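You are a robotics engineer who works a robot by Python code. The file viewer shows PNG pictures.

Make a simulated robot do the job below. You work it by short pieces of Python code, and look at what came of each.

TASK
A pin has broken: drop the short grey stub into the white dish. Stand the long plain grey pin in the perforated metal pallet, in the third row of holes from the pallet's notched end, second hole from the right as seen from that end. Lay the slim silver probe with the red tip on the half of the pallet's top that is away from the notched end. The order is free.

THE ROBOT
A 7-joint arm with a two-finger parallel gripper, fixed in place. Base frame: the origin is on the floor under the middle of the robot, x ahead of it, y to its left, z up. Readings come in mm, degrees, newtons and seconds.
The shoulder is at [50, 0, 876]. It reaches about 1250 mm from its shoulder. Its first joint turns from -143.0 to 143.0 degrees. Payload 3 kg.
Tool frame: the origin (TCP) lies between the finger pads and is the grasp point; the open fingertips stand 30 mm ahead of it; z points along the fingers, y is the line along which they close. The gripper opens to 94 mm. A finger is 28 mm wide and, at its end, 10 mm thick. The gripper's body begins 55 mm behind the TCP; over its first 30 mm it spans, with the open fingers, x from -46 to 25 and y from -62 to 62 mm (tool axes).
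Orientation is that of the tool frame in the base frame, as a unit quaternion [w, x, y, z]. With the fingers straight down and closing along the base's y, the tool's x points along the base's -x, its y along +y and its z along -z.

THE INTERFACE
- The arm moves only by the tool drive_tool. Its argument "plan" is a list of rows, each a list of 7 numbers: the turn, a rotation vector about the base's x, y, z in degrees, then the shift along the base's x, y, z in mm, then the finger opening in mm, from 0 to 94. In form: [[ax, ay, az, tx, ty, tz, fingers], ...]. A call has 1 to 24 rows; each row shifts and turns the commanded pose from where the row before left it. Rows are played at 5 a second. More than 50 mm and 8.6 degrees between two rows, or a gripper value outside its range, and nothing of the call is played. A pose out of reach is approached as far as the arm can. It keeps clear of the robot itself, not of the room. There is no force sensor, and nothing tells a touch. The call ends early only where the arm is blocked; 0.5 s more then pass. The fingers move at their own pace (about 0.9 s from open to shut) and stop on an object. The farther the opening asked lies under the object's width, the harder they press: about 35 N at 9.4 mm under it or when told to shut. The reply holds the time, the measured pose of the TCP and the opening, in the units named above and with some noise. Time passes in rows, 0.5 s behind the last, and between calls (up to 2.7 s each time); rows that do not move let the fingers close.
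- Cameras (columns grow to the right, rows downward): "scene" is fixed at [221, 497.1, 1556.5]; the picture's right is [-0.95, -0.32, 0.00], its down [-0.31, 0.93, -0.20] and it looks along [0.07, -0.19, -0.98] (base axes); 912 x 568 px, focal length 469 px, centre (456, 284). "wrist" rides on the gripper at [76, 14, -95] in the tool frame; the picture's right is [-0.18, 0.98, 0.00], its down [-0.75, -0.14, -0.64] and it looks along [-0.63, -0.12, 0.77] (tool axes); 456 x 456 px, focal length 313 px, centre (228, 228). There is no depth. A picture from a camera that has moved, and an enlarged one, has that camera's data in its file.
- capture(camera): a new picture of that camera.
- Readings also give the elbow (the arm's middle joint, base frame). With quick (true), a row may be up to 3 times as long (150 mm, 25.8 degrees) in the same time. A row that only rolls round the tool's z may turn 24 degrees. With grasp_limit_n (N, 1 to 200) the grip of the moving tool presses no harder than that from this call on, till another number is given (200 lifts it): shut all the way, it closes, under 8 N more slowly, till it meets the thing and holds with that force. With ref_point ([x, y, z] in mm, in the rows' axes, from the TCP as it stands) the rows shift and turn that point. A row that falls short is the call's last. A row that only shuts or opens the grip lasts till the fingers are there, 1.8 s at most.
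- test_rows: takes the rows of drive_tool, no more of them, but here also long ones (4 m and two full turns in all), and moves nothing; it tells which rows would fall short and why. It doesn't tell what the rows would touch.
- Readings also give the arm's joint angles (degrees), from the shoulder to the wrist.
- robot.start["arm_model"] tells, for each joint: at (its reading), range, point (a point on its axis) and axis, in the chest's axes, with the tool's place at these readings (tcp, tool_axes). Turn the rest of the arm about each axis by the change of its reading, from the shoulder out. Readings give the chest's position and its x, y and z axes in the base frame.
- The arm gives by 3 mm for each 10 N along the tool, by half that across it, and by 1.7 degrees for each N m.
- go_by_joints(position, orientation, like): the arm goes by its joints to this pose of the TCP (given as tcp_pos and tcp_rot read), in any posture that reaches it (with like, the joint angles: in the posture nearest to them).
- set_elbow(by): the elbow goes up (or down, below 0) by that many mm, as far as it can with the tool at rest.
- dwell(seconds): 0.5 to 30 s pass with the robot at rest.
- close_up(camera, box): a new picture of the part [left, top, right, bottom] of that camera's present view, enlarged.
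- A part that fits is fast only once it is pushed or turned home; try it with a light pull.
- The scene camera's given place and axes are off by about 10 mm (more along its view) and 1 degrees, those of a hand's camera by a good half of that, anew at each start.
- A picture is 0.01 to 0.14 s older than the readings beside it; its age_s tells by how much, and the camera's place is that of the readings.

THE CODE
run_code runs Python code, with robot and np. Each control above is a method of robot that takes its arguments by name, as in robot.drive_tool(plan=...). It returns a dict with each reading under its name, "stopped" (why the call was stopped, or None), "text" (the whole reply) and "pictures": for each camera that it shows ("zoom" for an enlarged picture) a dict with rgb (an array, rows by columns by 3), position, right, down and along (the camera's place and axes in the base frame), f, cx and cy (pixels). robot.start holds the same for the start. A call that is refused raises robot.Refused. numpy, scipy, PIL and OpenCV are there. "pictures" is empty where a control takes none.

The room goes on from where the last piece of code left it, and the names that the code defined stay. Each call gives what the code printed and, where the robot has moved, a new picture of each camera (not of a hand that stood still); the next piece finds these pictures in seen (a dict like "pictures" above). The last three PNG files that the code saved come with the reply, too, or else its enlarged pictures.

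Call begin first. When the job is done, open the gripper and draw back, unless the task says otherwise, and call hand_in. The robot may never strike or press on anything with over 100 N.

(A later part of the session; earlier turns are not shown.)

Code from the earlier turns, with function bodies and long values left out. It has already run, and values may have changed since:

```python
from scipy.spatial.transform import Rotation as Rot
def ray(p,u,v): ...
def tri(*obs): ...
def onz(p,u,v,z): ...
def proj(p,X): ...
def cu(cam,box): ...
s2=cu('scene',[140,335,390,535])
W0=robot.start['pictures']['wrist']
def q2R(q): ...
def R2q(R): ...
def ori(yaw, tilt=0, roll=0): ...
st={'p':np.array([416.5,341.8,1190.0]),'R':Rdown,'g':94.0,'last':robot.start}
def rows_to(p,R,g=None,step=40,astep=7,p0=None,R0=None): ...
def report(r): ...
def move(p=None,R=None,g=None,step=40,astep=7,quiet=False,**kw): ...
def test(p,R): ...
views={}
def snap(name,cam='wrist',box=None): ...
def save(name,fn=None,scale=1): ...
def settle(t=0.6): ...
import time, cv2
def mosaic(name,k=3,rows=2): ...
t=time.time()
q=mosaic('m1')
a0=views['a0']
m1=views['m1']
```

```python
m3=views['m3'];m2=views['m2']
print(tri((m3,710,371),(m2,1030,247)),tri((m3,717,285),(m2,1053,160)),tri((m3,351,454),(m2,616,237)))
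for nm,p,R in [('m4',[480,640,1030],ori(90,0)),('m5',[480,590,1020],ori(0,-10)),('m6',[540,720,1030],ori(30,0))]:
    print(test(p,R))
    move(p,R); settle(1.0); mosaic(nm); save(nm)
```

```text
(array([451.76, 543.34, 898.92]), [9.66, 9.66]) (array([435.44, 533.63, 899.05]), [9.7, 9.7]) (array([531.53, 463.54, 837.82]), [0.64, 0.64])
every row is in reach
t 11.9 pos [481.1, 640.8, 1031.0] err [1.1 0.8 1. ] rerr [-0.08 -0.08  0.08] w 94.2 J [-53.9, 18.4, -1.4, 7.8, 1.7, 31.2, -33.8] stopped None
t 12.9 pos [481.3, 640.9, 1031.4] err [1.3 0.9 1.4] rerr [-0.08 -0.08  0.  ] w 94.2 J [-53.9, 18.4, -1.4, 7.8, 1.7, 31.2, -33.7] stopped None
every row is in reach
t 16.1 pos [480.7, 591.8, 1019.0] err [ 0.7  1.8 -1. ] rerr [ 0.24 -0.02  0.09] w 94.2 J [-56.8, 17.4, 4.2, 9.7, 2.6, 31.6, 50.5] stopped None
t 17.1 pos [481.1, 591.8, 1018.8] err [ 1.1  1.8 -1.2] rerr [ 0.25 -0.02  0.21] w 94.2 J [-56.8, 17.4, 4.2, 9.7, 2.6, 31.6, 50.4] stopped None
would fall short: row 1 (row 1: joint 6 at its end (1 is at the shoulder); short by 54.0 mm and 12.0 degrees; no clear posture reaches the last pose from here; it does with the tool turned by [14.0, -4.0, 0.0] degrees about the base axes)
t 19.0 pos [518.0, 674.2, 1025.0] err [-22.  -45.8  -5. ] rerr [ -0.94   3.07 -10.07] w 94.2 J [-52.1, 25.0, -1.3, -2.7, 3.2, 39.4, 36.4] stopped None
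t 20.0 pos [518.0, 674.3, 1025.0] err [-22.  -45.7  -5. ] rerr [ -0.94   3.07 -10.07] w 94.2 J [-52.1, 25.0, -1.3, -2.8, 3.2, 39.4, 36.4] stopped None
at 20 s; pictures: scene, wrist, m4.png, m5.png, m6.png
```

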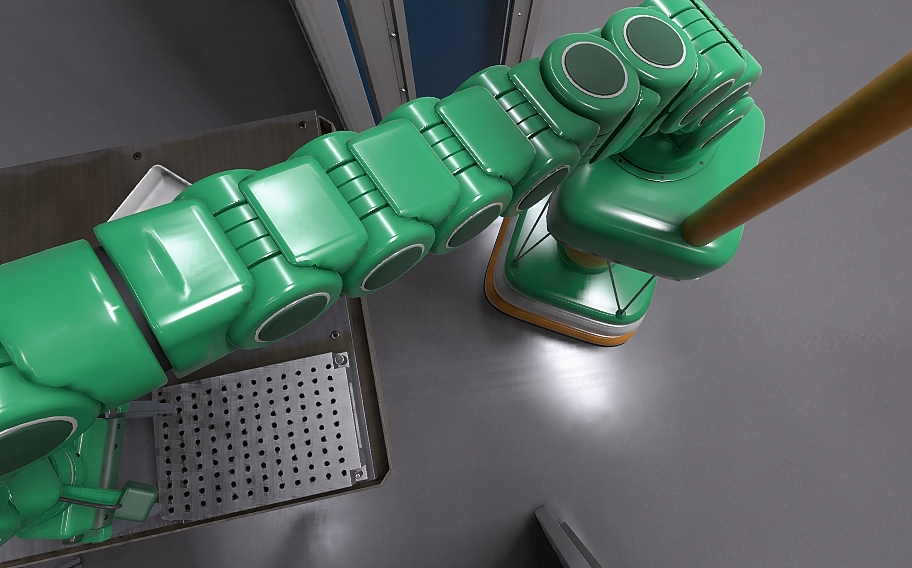

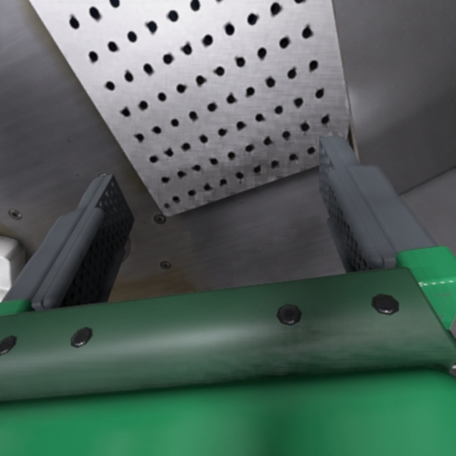

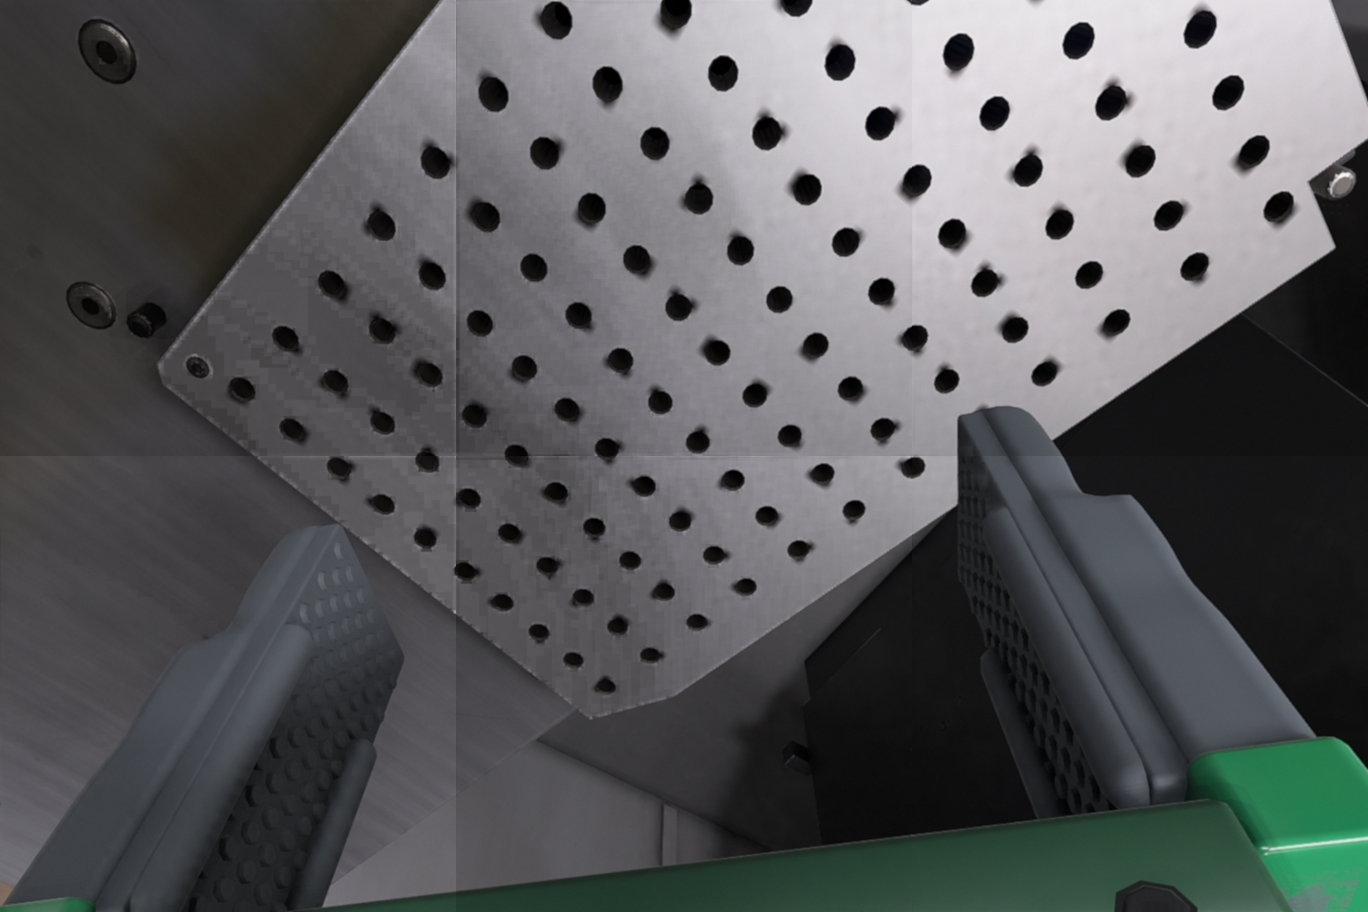

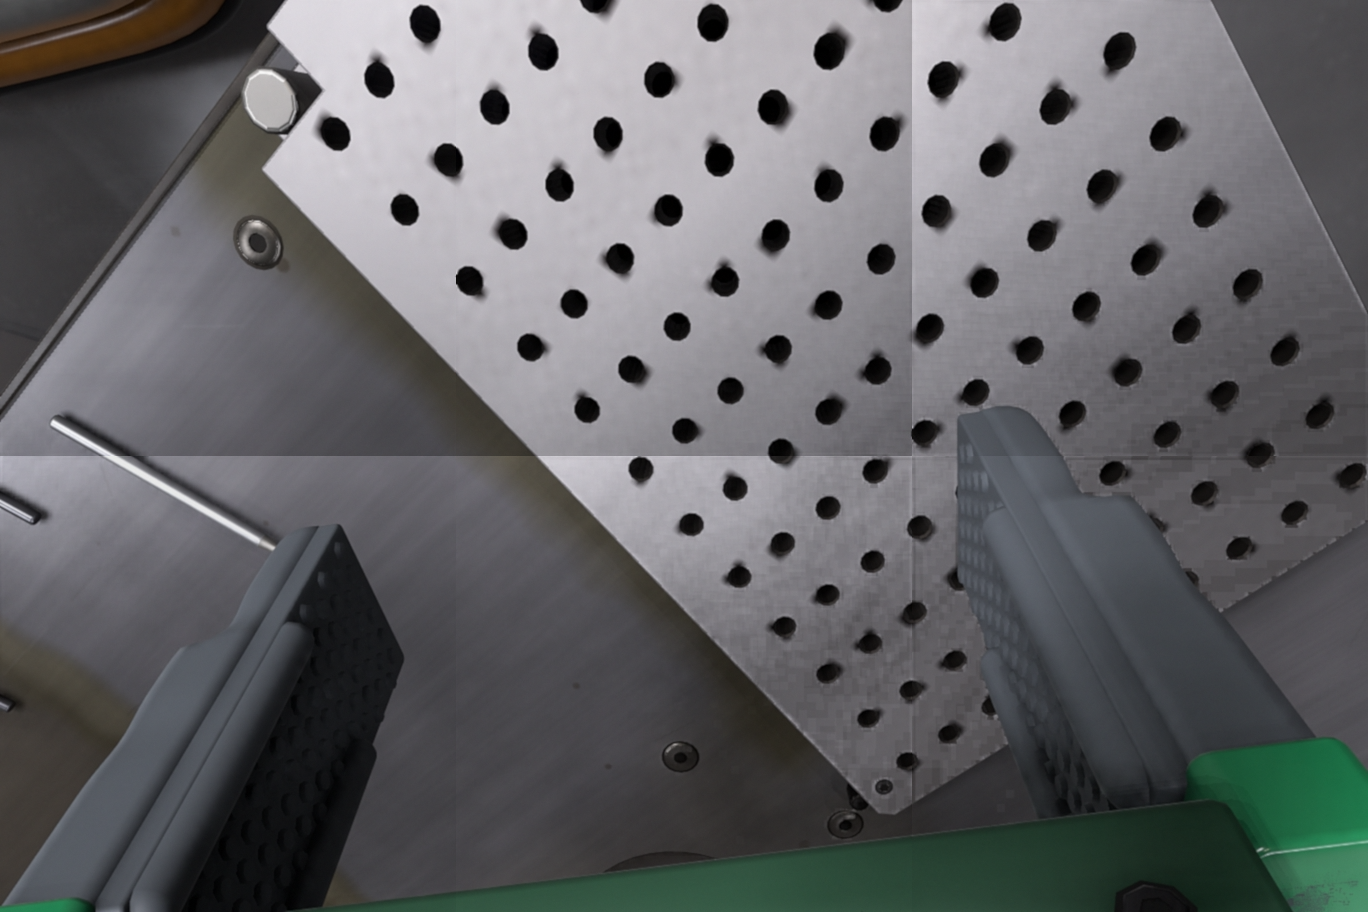

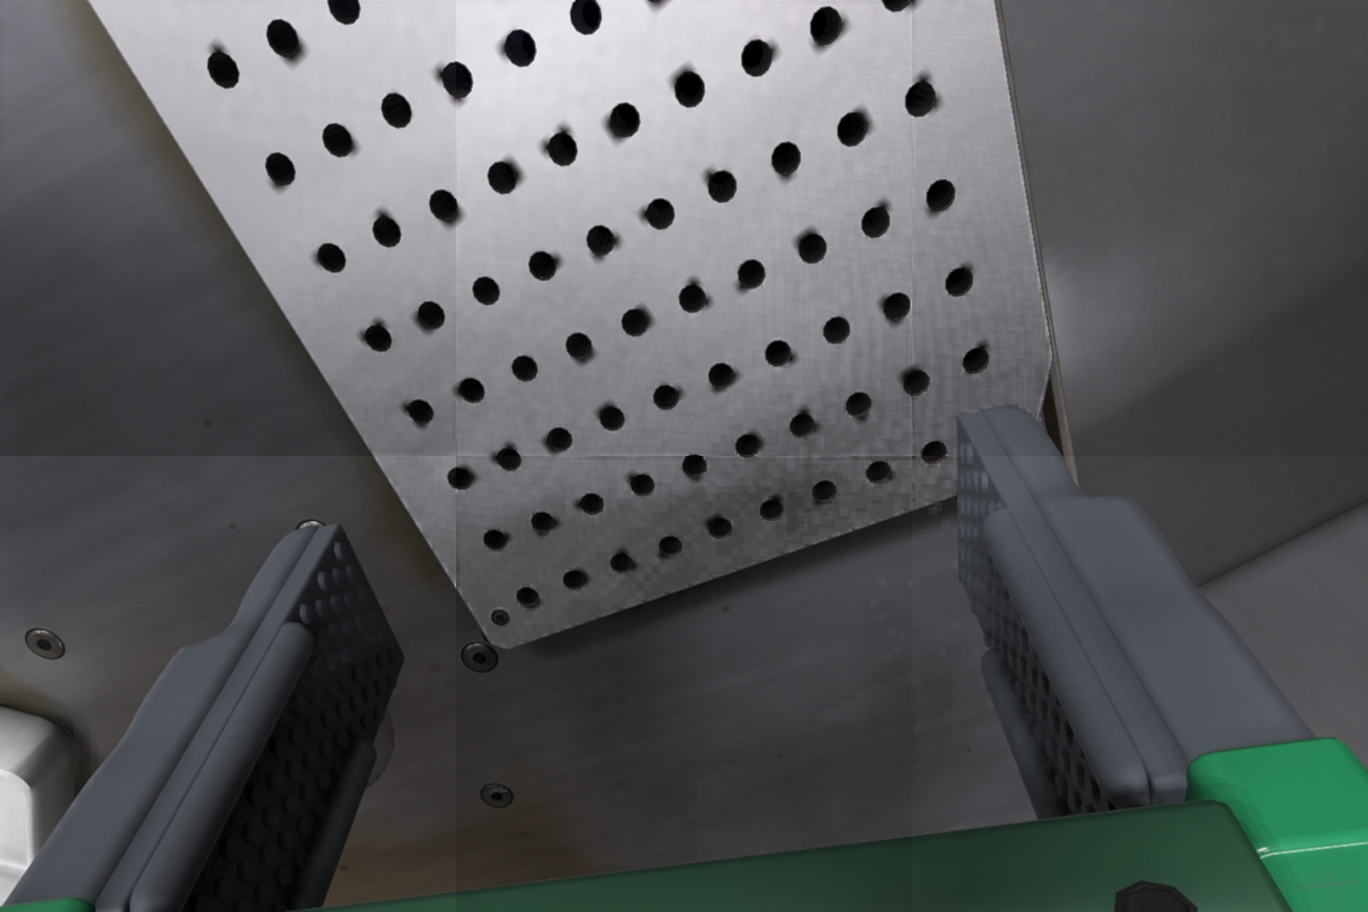

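```python
print(st['last']['text'])
views['m6']['cmd_p']=None
st['p']=np.array(st['last']['tcp_pos']); st['R']=q2R(st['last']['tcp_rot'])
_move=move
def move(p=None,R=None,g=None,step=40,astep=7,quiet=False,check=True,**kw):
    p=st['p'].copy() if p is None else np.array(p,float); R=st['R'] if R is None else R
    rows=rows_to(p,R,g,step,astep)
    if check:
        t=robot.test_rows(plan=rows if len(rows)<=24 else rows_to(p,R,g,1e5,1e5))['text']
        if 'every row' not in t: raise RuntimeError(t)
    r=_move(p,R,g,step,astep,quiet,**kw)
    if 'short' in r['text']: print(r['text'])
    return r
move([480,600,1030],ori(45,0)); settle(1.0); mosaic('m7')
m5=views['m5']
P11=tri((m3,724,192),(m5,335,132));print(P11)
P31=tri((m3,710,371),(m5,469,280));print(P31)
P1a=tri((m3,1312,233),(views['m4'],1279,206));print(P1a)
P121=tri((m5,906,761),(views['m4'],241,389),(views['m6'],528,597),(m2,903,715));print(P121)
save('m7')
```

```text
clock: 20.0
tcp_pos: [518.0, 674.3, 1025.0]
tcp_rot: [-0.028, -0.173, 0.985, -0.001]
grip_width: 94.2
joint angles: [-52.1, 25.0, -1.3, -2.8, 3.2, 39.4, 36.4]
elbow: [382.0, 457.5, 1238.2]
chest position: [-0.0, 0.8, 960.8]
chest axes: [[1.0, 0.0004, -0.0001], [-0.0004, 1.0, -0.0001], [0.0001, 0.0001, 1.0]]
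t 21.5 pos [478.7, 601.2, 1030.4] err [-1.3  1.2  0.4] rerr [ 0.32  0.13 -0.33] w 94.2 J [-44.3, 16.0, -7.0, 11.0, 9.5, 29.0, 9.6] stopped None
t 22.5 pos [478.8, 601.2, 1030.5] err [-1.2  1.2  0.5] rerr [ 0.06  0.15 -0.33] w 94.2 J [-44.3, 16.1, -7.0, 11.0, 9.5, 29.0, 9.7] stopped None
(array([406.64, 521.57, 882.54]), [1.1, 1.1])
(array([441.69, 542.49, 883.16]), [1.19, 1.19])
(array([323.96, 654.69, 851.31]), [2.1, 2.1])
(array([603.02, 639.78, 879.22]), [3.41, 4.14, 0.71, 1.81])
at 23 s; pictures: scene, wrist, m7.png
```

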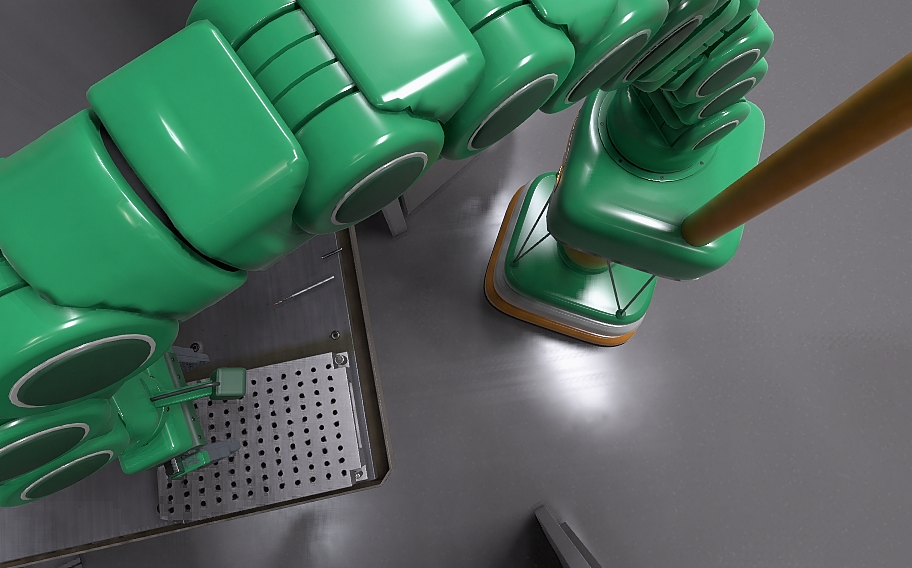

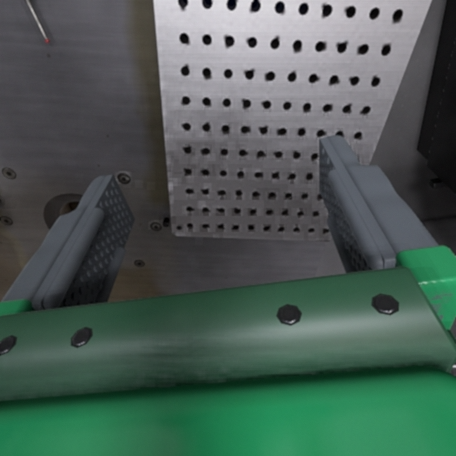

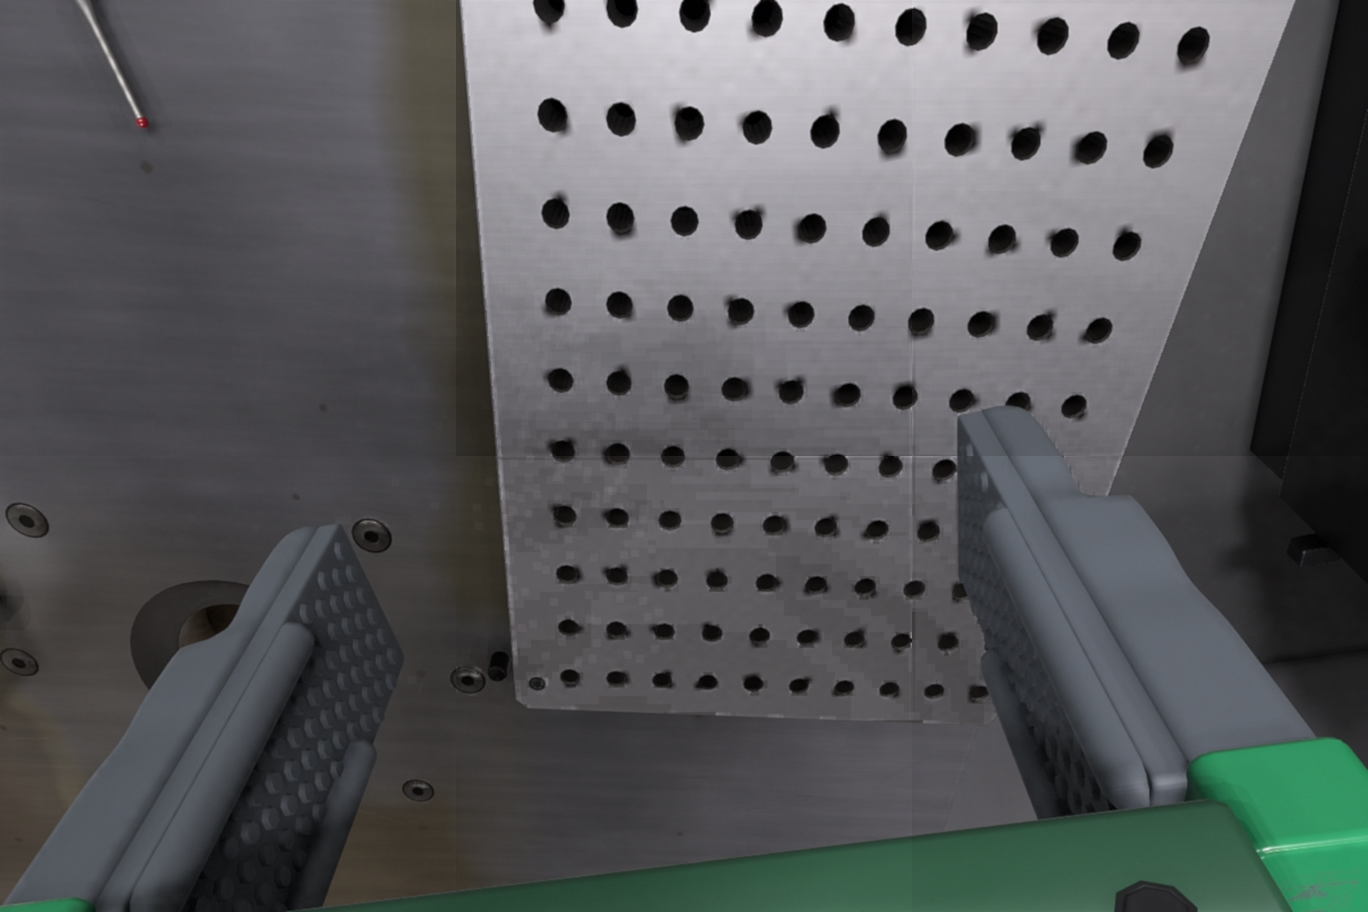

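```python
from scipy.optimize import least_squares
from scipy import ndimage as ndi
def blobs(v,amin=80,amax=1800,k=41):
    g=cv2.cvtColor(v['rgb'],cv2.COLOR_RGB2GRAY).astype(np.float32)
    bg=cv2.morphologyEx(cv2.GaussianBlur(g,(0,0),1.5),cv2.MORPH_CLOSE,cv2.getStructuringElement(cv2.MORPH_ELLIPSE,(k,k)))
    m=((g/np.maximum(bg,1))<0.33)&(bg>55)
    m=cv2.morphologyEx(m.astype(np.uint8),cv2.MORPH_OPEN,cv2.getStructuringElement(cv2.MORPH_ELLIPSE,(7,7)))
    n,lab,stt,c=cv2.connectedComponentsWithStats(m)
    H,W=g.shape
    out=[(c[i][0]+.5,c[i][1]+.5,stt[i,4]) for i in range(1,n) if amin<stt[i,4]<amax and stt[i,0]>0 and stt[i,1]>0 and stt[i,0]+stt[i,2]<W and stt[i,1]+stt[i,3]<H]
    return np.array(out)
IJ=np.array([(i,j) for i in range(12) for j in range(10)],float)
o=np.array([406.6,521.6,882]);ea=(np.array([603,639.8,882])-o)/11
eb=onz(m3,1312,233,882)-onz(m3,724,192,882); eb/=9
print(np.linalg.norm(ea),np.linalg.norm(eb),np.degrees(np.arctan2(ea[1],ea[0])),np.degrees(np.arctan2(eb[1],eb[0])))
G0=o+IJ[:,:1]*ea+IJ[:,1:]*eb
def match(v,uv,B,first=25,tol=4):
    t=first
    for it in range(5):
        D=np.linalg.norm(uv[:,None]-B[None,:,:2],axis=2);j=D.argmin(1);ok=D.min(1)<t
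        Hm,inl=cv2.findHomography(IJ[ok],B[j[ok],:2],cv2.RANSAC,3.0)
        uv=cv2.perspectiveTransform(IJ[None],Hm)[0]; t=tol
    D=np.linalg.norm(uv[:,None]-B[None,:,:2],axis=2);j=D.argmin(1);ok=D.min(1)<2.5
    return np.where(ok)[0],B[j[ok],:2],D.min(1)[ok]
obs={}
for n in ('m2','m3','m4','m5','m6','m7'):
    v=views[n];B=blobs(v);uv=np.array([proj(v,X) for X in G0])
    idx,pt,d=match(v,uv,B);obs[n]=(idx,pt)
    print(n,len(B),len(idx),d.mean(),(pt-uv[idx]).mean(0), IJ[idx].min(0),IJ[idx].max(0))
B=blobs(s2,40,400,25)
Hm,_=cv2.findHomography(np.array([(0,0),(11,0),(0,9),(11,9)],float),np.array([(636,90),(167,189),(680,391),(190,497)],float))
uv=cv2.perspectiveTransform(IJ[None],Hm)[0]
idx,pt,d=match(s2,uv,B,8);obs_s=(idx,pt);print(len(idx),d.mean())
```

```text
20.838656069354837 15.447903644435087 31.04091674513393 120.91681522256943
m2 60 55 0.37269904211268423 [-7.8  -1.35] [1. 0.] [11.  9.]
m3 78 70 0.5391476790483155 [-1.81 -0.33] [0. 0.] [9. 9.]
m4 103 99 0.5555521428506688 [-3.01 18.74] [0. 0.] [11.  9.]
m5 90 85 0.5502254636342615 [ -8.73 -10.34] [0. 0.] [11.  9.]
m6 67 65 0.5939940984547115 [ 3.76 -6.53] [4. 0.] [11.  9.]
m7 92 88 0.5382313830619537 [1.02 4.21] [2. 0.] [11.  9.]
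120 0.2503045630042175
at 23 s; pictures: none, as the robot has not moved
```

```python
def camR(v):
    M=np.column_stack([v['right'],v['down'],v['along']]); return Rot.from_matrix(M)
def pj(C,Rc,v,X):
    d=Rc.inv().apply(np.atleast_2d(X)-C); return np.column_stack([v['cx']+v['f']*d[:,0]/d[:,2],v['cy']+v['f']*d[:,1]/d[:,2]])
# nominal mount in the tool frame
Rm0=Rot.concatenate([q2R(views[n]['tcp_rot']).inv()*camR(views[n]) for n in obs]).mean()
tm0=np.mean([q2R(views[n]['tcp_rot']).inv().apply(views[n]['position']-views[n]['tcp_pos']) for n in obs],0)
print(tm0, Rm0.as_matrix().T)
for n in obs: print(n,q2R(views[n]['tcp_rot']).inv().apply(views[n]['position']-views[n]['tcp_pos']), np.degrees((Rm0.inv()*q2R(views[n]['tcp_rot']).inv()*camR(views[n])).as_rotvec()))
def grid(x):
    a=np.radians(x[3]);return np.array(x[:3])+IJ[:,:1]*x[4]*np.array([np.cos(a),np.sin(a),0])+IJ[:,1:]*x[5]*np.array([-np.sin(a),np.cos(a),0])
def fit(src,names,sp=1.0,sr=0.15):
    def base(v):
        if src=='cam': return v['position'],camR(v)
        Rt=q2R(v['tcp_rot']); return v['tcp_pos']+Rt.apply(tm0),Rt*Rm0
    def res(x):
        G=grid(x[:6]);out=[x[6:9]/5,x[9:12]/0.6]
        for k,n in enumerate(names):
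            v=views[n];C,Rc=base(v);e=x[12+6*k:18+6*k]
            C2=C+Rc.apply(x[6:9])+e[:3];R2=Rot.from_rotvec(np.radians(e[3:]))*Rc*Rot.from_rotvec(np.radians(x[9:12]))
            out+=[((pj(C2,R2,v,G[obs[n][0]])-obs[n][1])/0.6).ravel(),e[:3]/sp,e[3:]/sr]
        return np.concatenate(out)
    x0=np.r_[o,31,20.8,15.5,np.zeros(6+6*len(names))]
    s=least_squares(res,x0);cov=np.linalg.inv(s.jac.T@s.jac)
    print(src,'cost',s.cost,len(s.fun),'grid',s.x[:6],'mount',s.x[6:12]);print(np.sqrt(np.diag(cov))[:12]);print(s.x[12:].reshape(-1,6))
    return s.x
xa=fit('cam',list(obs));xb=fit('tcp',list(obs))
```

```text
[ 76.07  14.13 -94.97] [[-0.18  0.98 -0.  ]
 [-0.75 -0.14 -0.64]
 [-0.63 -0.12  0.77]]
m2 [ 76.63  14.22 -95.56] [ 0.05  0.07 -0.04]
m3 [ 75.9   13.81 -95.86] [ 0.08 -0.04 -0.11]
m4 [ 75.53  13.87 -93.71] [-0.1   0.07 -0.03]
m5 [ 76.58  13.68 -94.4 ] [-0.05 -0.04  0.12]
m6 [ 75.93  14.41 -94.53] [ 0.07 -0.07  0.04]
m7 [ 75.85  14.8  -95.78] [-0.06  0.01  0.02]
cam cost 262.1909265882306 966 grid [403.5  524.44 876.1   30.9   21.05  15.96] mount [ 5.1   0.27 -3.14  0.25 -0.12  0.05]
[1.12 1.09 3.38 0.28 0.14 0.11 0.99 1.88 2.41 0.07 0.17 0.23]
[[ 0.4   0.18 -0.3  -0.08 -0.02 -0.03]
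 [ 0.31  0.16 -0.3   0.05 -0.06 -0.01]
 [-0.31 -0.19  0.89 -0.04 -0.12 -0.05]
 [-0.21  0.34 -0.31  0.12  0.01  0.05]
 [ 0.04  0.11  0.15  0.06 -0.08  0.01]
 [-0.22 -0.6  -0.13 -0.03  0.1   0.  ]]
tcp cost 262.0573650949272 966 grid [404.39 524.01 877.47  30.95  20.97  15.9 ] mount [ 4.31  0.79 -3.28  0.24 -0.08  0.01]
[1.12 1.09 3.39 0.28 0.14 0.11 0.99 1.88 2.42 0.07 0.17 0.23]
[[-0.02  0.23  0.19 -0.08  0.04  0.03]
 [ 0.76 -0.06  0.45 -0.03 -0.06  0.07]
 [-0.27 -0.26 -0.32  0.03 -0.11  0.02]
 [-0.24  0.01 -0.72  0.12 -0.04 -0.07]
 [ 0.15  0.16 -0.28  0.02 -0.02 -0.06]
 [-0.39 -0.07  0.68  0.02  0.08 -0.  ]]
at 23 s; pictures: none, as the robot has not moved
```

```python
xg=xa.copy()
def addview(nm,p,R,show=True):
    move(p,R,quiet=True); settle(1.0); v=mosaic(nm)
    if show: save(nm)
    return v
def matchview(n,first=25):
    v=views[n];Rc=camR(v);C=v['position']+Rc.apply(xg[6:9]);Rc=Rc*Rot.from_rotvec(np.radians(xg[9:12]))
    B=blobs(v,60,4000,61);uv=pj(C,Rc,v,grid(xg))
    idx,pt,d=match(v,uv,B,first);obs[n]=(idx,pt)
    print(n,len(B),len(idx),d.mean(),(pt-uv[idx]).mean(0), IJ[idx].min(0),IJ[idx].max(0))
for nm,p,R in [('m8',[400,560,990],ori(45,25)),('m9',[440,570,980],ori(45,0,25)),('m10',[470,540,980],ori(45,0,-25))]:
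    print(test(p,R))
    addview(nm,p,R)
    matchview(nm)
```

```text
every row is in reach
t 25.4 pos [398.4, 559.4, 989.6] err [-1.6 -0.6 -0.4] rerr [0.07 0.39 0.22] w 94.2 J [-53.1, 8.3, -10.1, 25.8, 21.8, 9.4, 3.4] stopped None
m8 88 84 0.6285234589368995 [ 0.91 10.97] [0. 0.] [8. 9.]
every row is in reach
t 28.3 pos [438.3, 572.6, 977.9] err [-1.7  2.6 -2.1] rerr [-0.09 -0.06  0.16] w 94.2 J [-50.4, 14.0, 4.2, 18.0, 20.3, 22.5, -8.5] stopped None
m9 104 99 0.5677655954417066 [ 8.86 -5.62] [0. 0.] [10.  9.]
every row is in reach
t 31.3 pos [469.3, 541.4, 979.1] err [-0.7  1.4 -0.9] rerr [ 0.34  0.1  -0.07] w 94.2 J [-38.5, 14.7, -18.3, 14.0, 2.1, 27.4, 18.5] stopped None
m10 36 30 0.7333400499589868 [-5.7   6.22] [1. 0.] [10.  5.]
at 31 s; pictures: scene, wrist, m8.png, m9.png, m10.png
```

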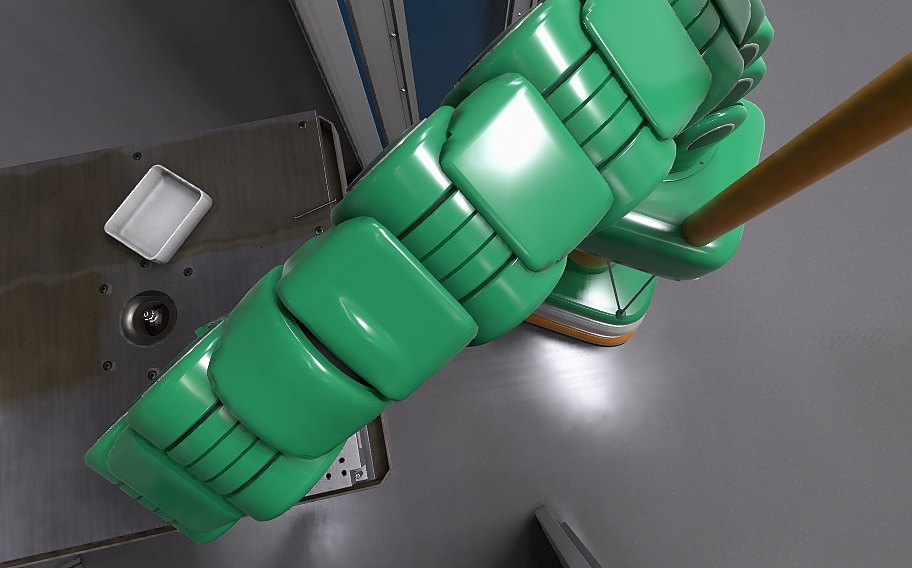

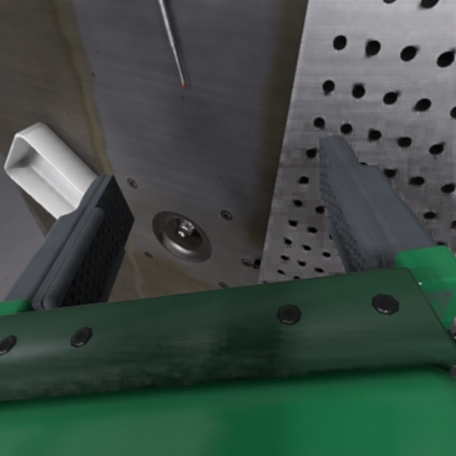

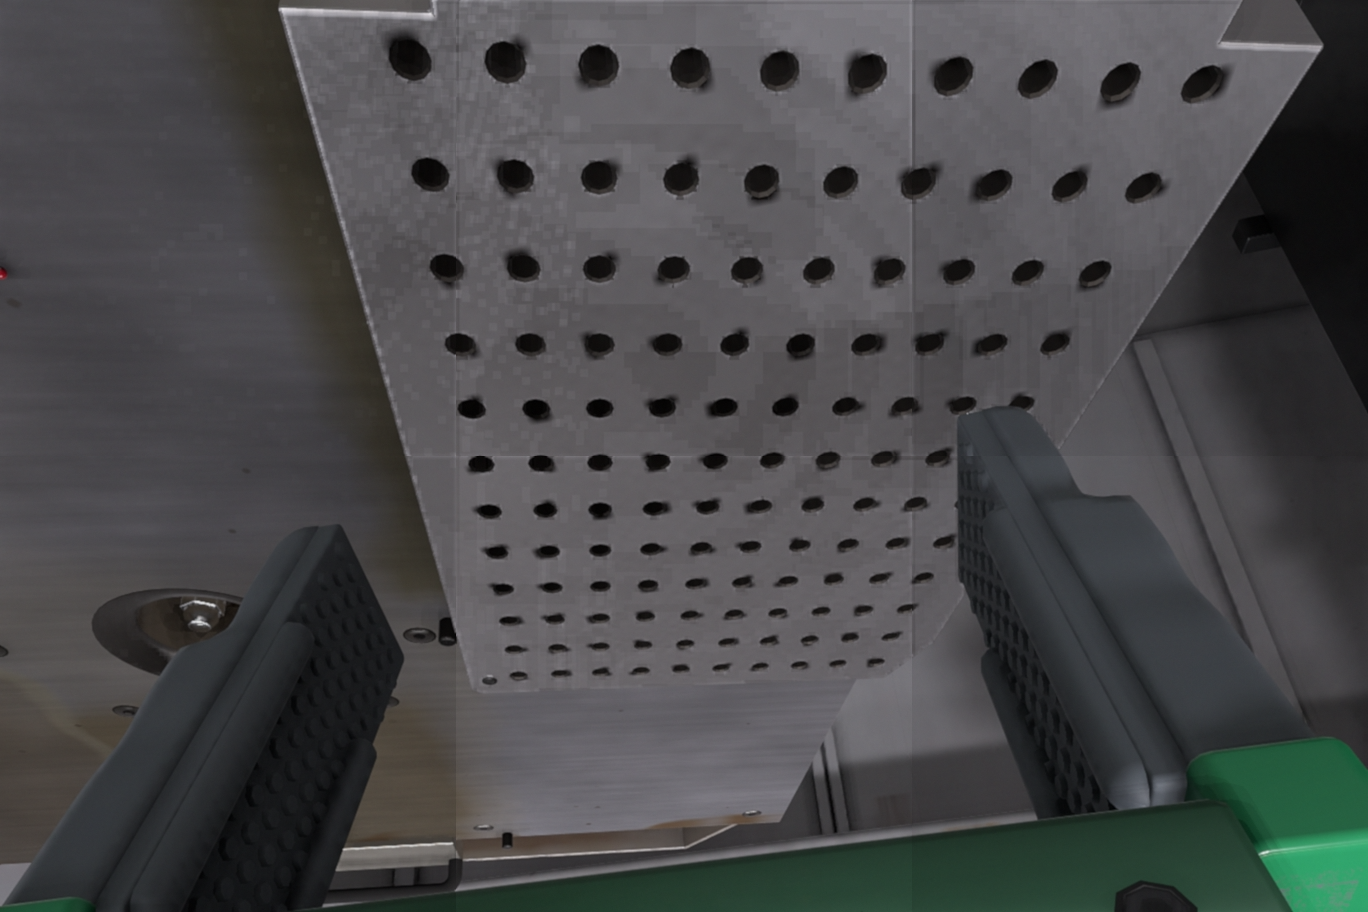

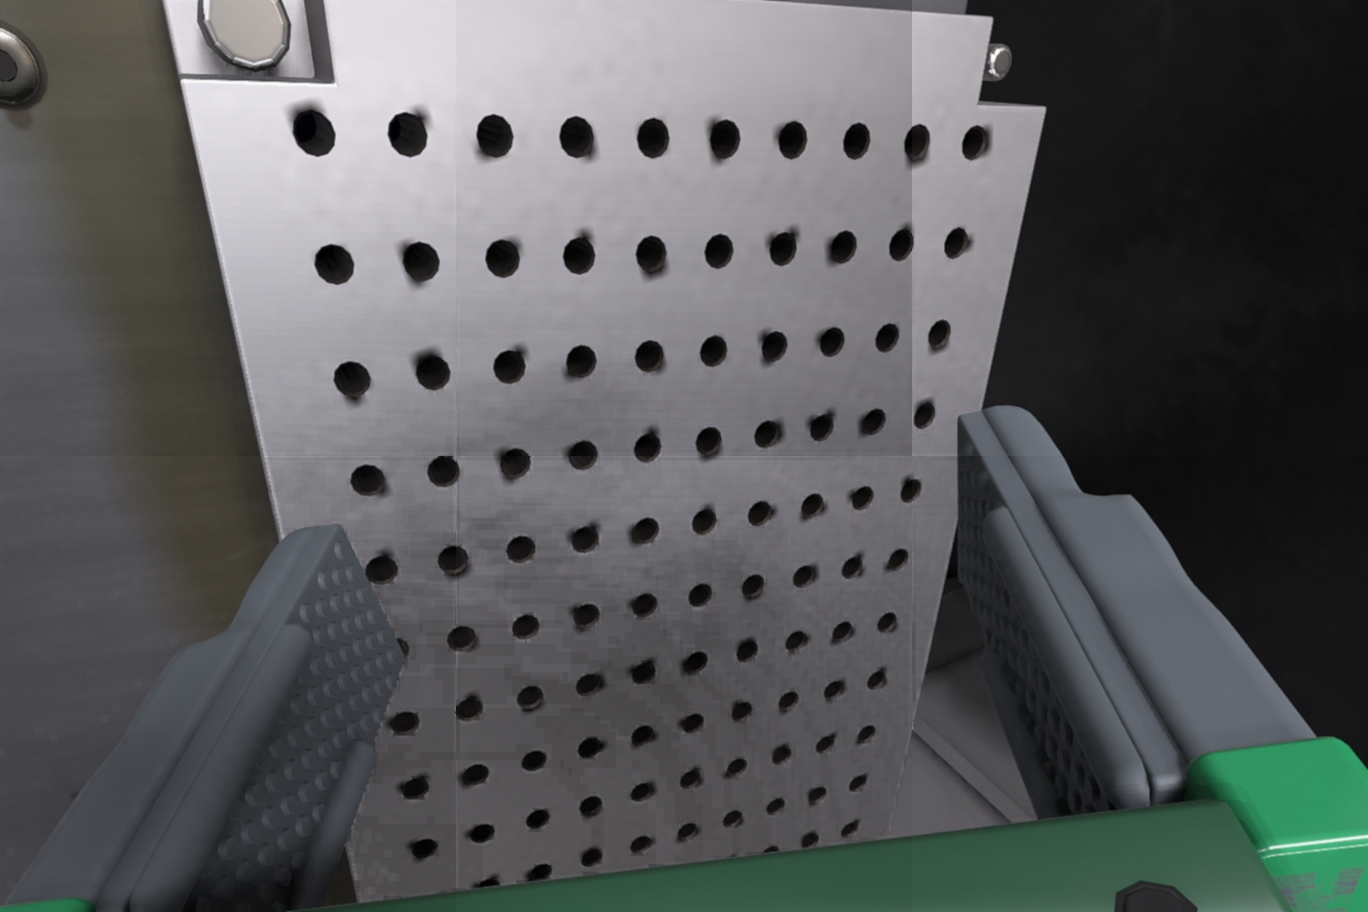

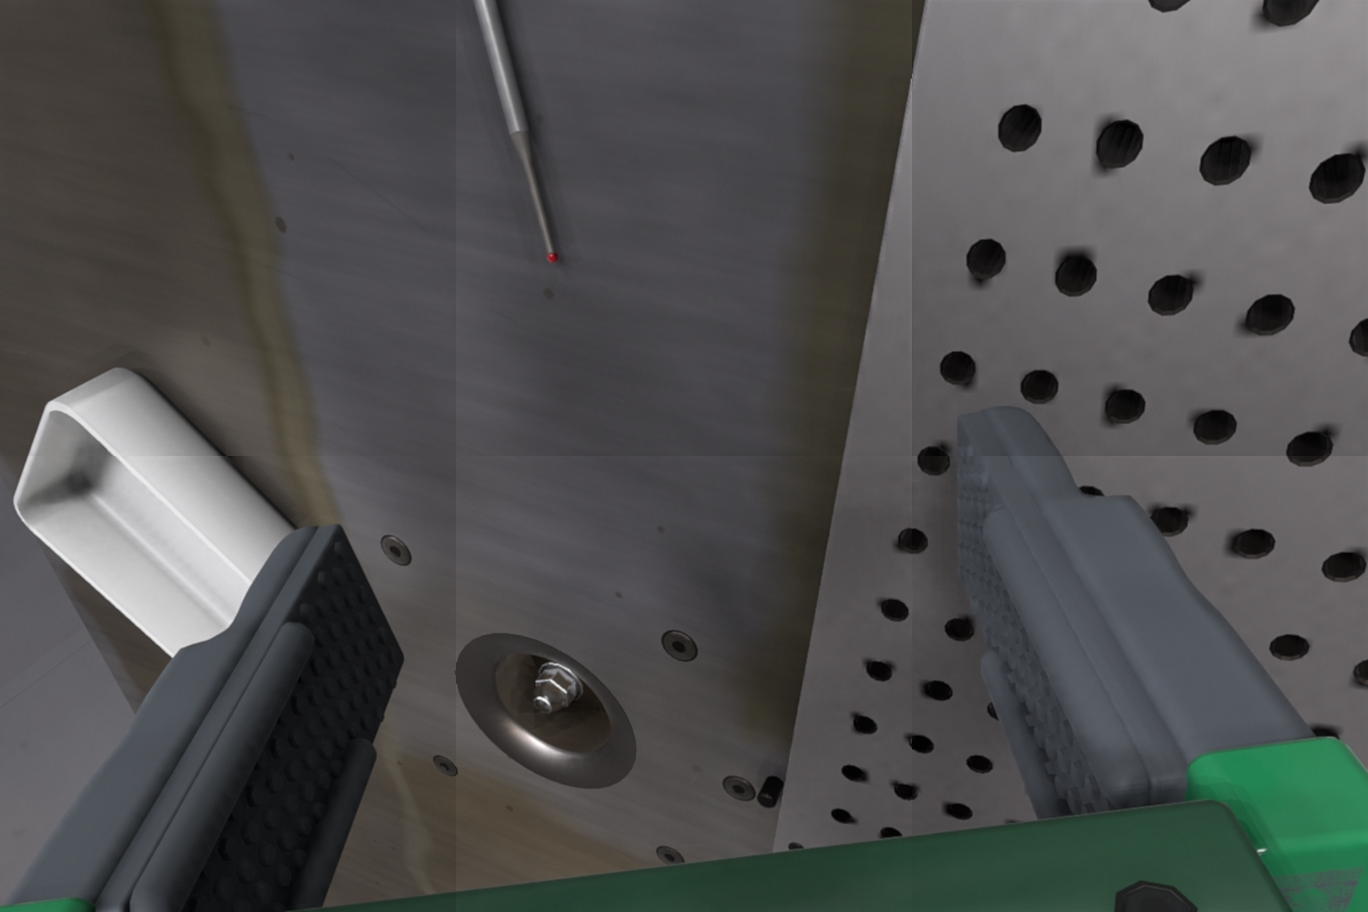

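```python
xa=fit('cam',list(obs));xb=fit('tcp',list(obs)); xg=xa.copy()
addview('m11',[520,400,990],ori(45,0))
addview('m12',[530,340,960],ori(45,-20))
addview('m13',[520,330,940],ori(45,-40))
```

```text
cam cost 438.35616931541557 1410 grid [403.02 524.51 878.91  30.86  21.05  15.96] mount [ 5.17  1.77 -5.41  0.33 -0.12  0.08]
[0.9  0.89 1.34 0.15 0.11 0.08 0.82 0.98 1.32 0.05 0.11 0.13]
[[ 0.25  0.32 -0.17 -0.05 -0.07 -0.03]
 [-0.4  -0.22 -0.09  0.06 -0.1   0.  ]
 [-0.61  0.14  0.99  0.03 -0.14 -0.05]
 [-0.72  0.25 -0.19  0.1  -0.05  0.05]
 [-0.08  0.1   0.28  0.06 -0.14  0.  ]
 [-0.33 -0.42 -0.01  0.    0.04 -0.  ]
 [-0.06  0.18 -0.33 -0.07  0.2  -0.05]
 [ 1.56 -0.32  0.28  0.   -0.05  0.05]
 [ 0.38 -0.03 -0.76 -0.05  0.19 -0.04]]
tcp cost 439.78786704942996 1410 grid [403.54 523.73 877.97  30.93  21.01  15.93] mount [ 4.47  0.99 -4.17  0.33 -0.08  0.04]
[0.9  0.9  1.34 0.15 0.11 0.08 0.82 0.98 1.32 0.05 0.11 0.13]
[[-0.25 -0.14  0.45 -0.05 -0.02  0.04]
 [ 0.3  -0.33  0.61 -0.02 -0.11  0.09]
 [-0.72 -0.09 -0.13  0.11 -0.13  0.02]
 [-0.72 -0.36 -0.57  0.1  -0.1  -0.06]
 [-0.05  0.05 -0.08  0.02 -0.09 -0.06]
 [-0.71 -0.19  0.89  0.05  0.01 -0.  ]
 [-0.31  1.29 -0.89 -0.02  0.08 -0.07]
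 [ 1.58 -0.61  0.29 -0.07  0.13  0.06]
 [ 0.88  0.38 -0.59 -0.05  0.21  0.  ]]
t 33.6 pos [521.5, 400.2, 990.2] err [1.5 0.2 0.2] rerr [0.   0.   0.03] w 94.2 J [-37.4, 10.5, -2.7, 21.3, 5.3, 21.0, -7.1] stopped None
t 35.5 pos [533.3, 341.3, 958.7] err [ 3.3  1.3 -1.3] rerr [ 0.58 -0.08 -0.1 ] w 94.2 J [-33.1, 13.9, -2.9, 17.9, 1.8, 28.8, -9.1] stopped None
t 37.5 pos [521.7, 332.0, 938.7] err [ 1.7  2.  -1.3] rerr [-0.04  0.07 -0.34] w 94.2 J [-32.2, 18.2, -4.3, 13.2, 0.2, 37.3, -7.3] stopped None
at 38 s; pictures: scene, wrist, m11.png, m12.png, m13.png
```

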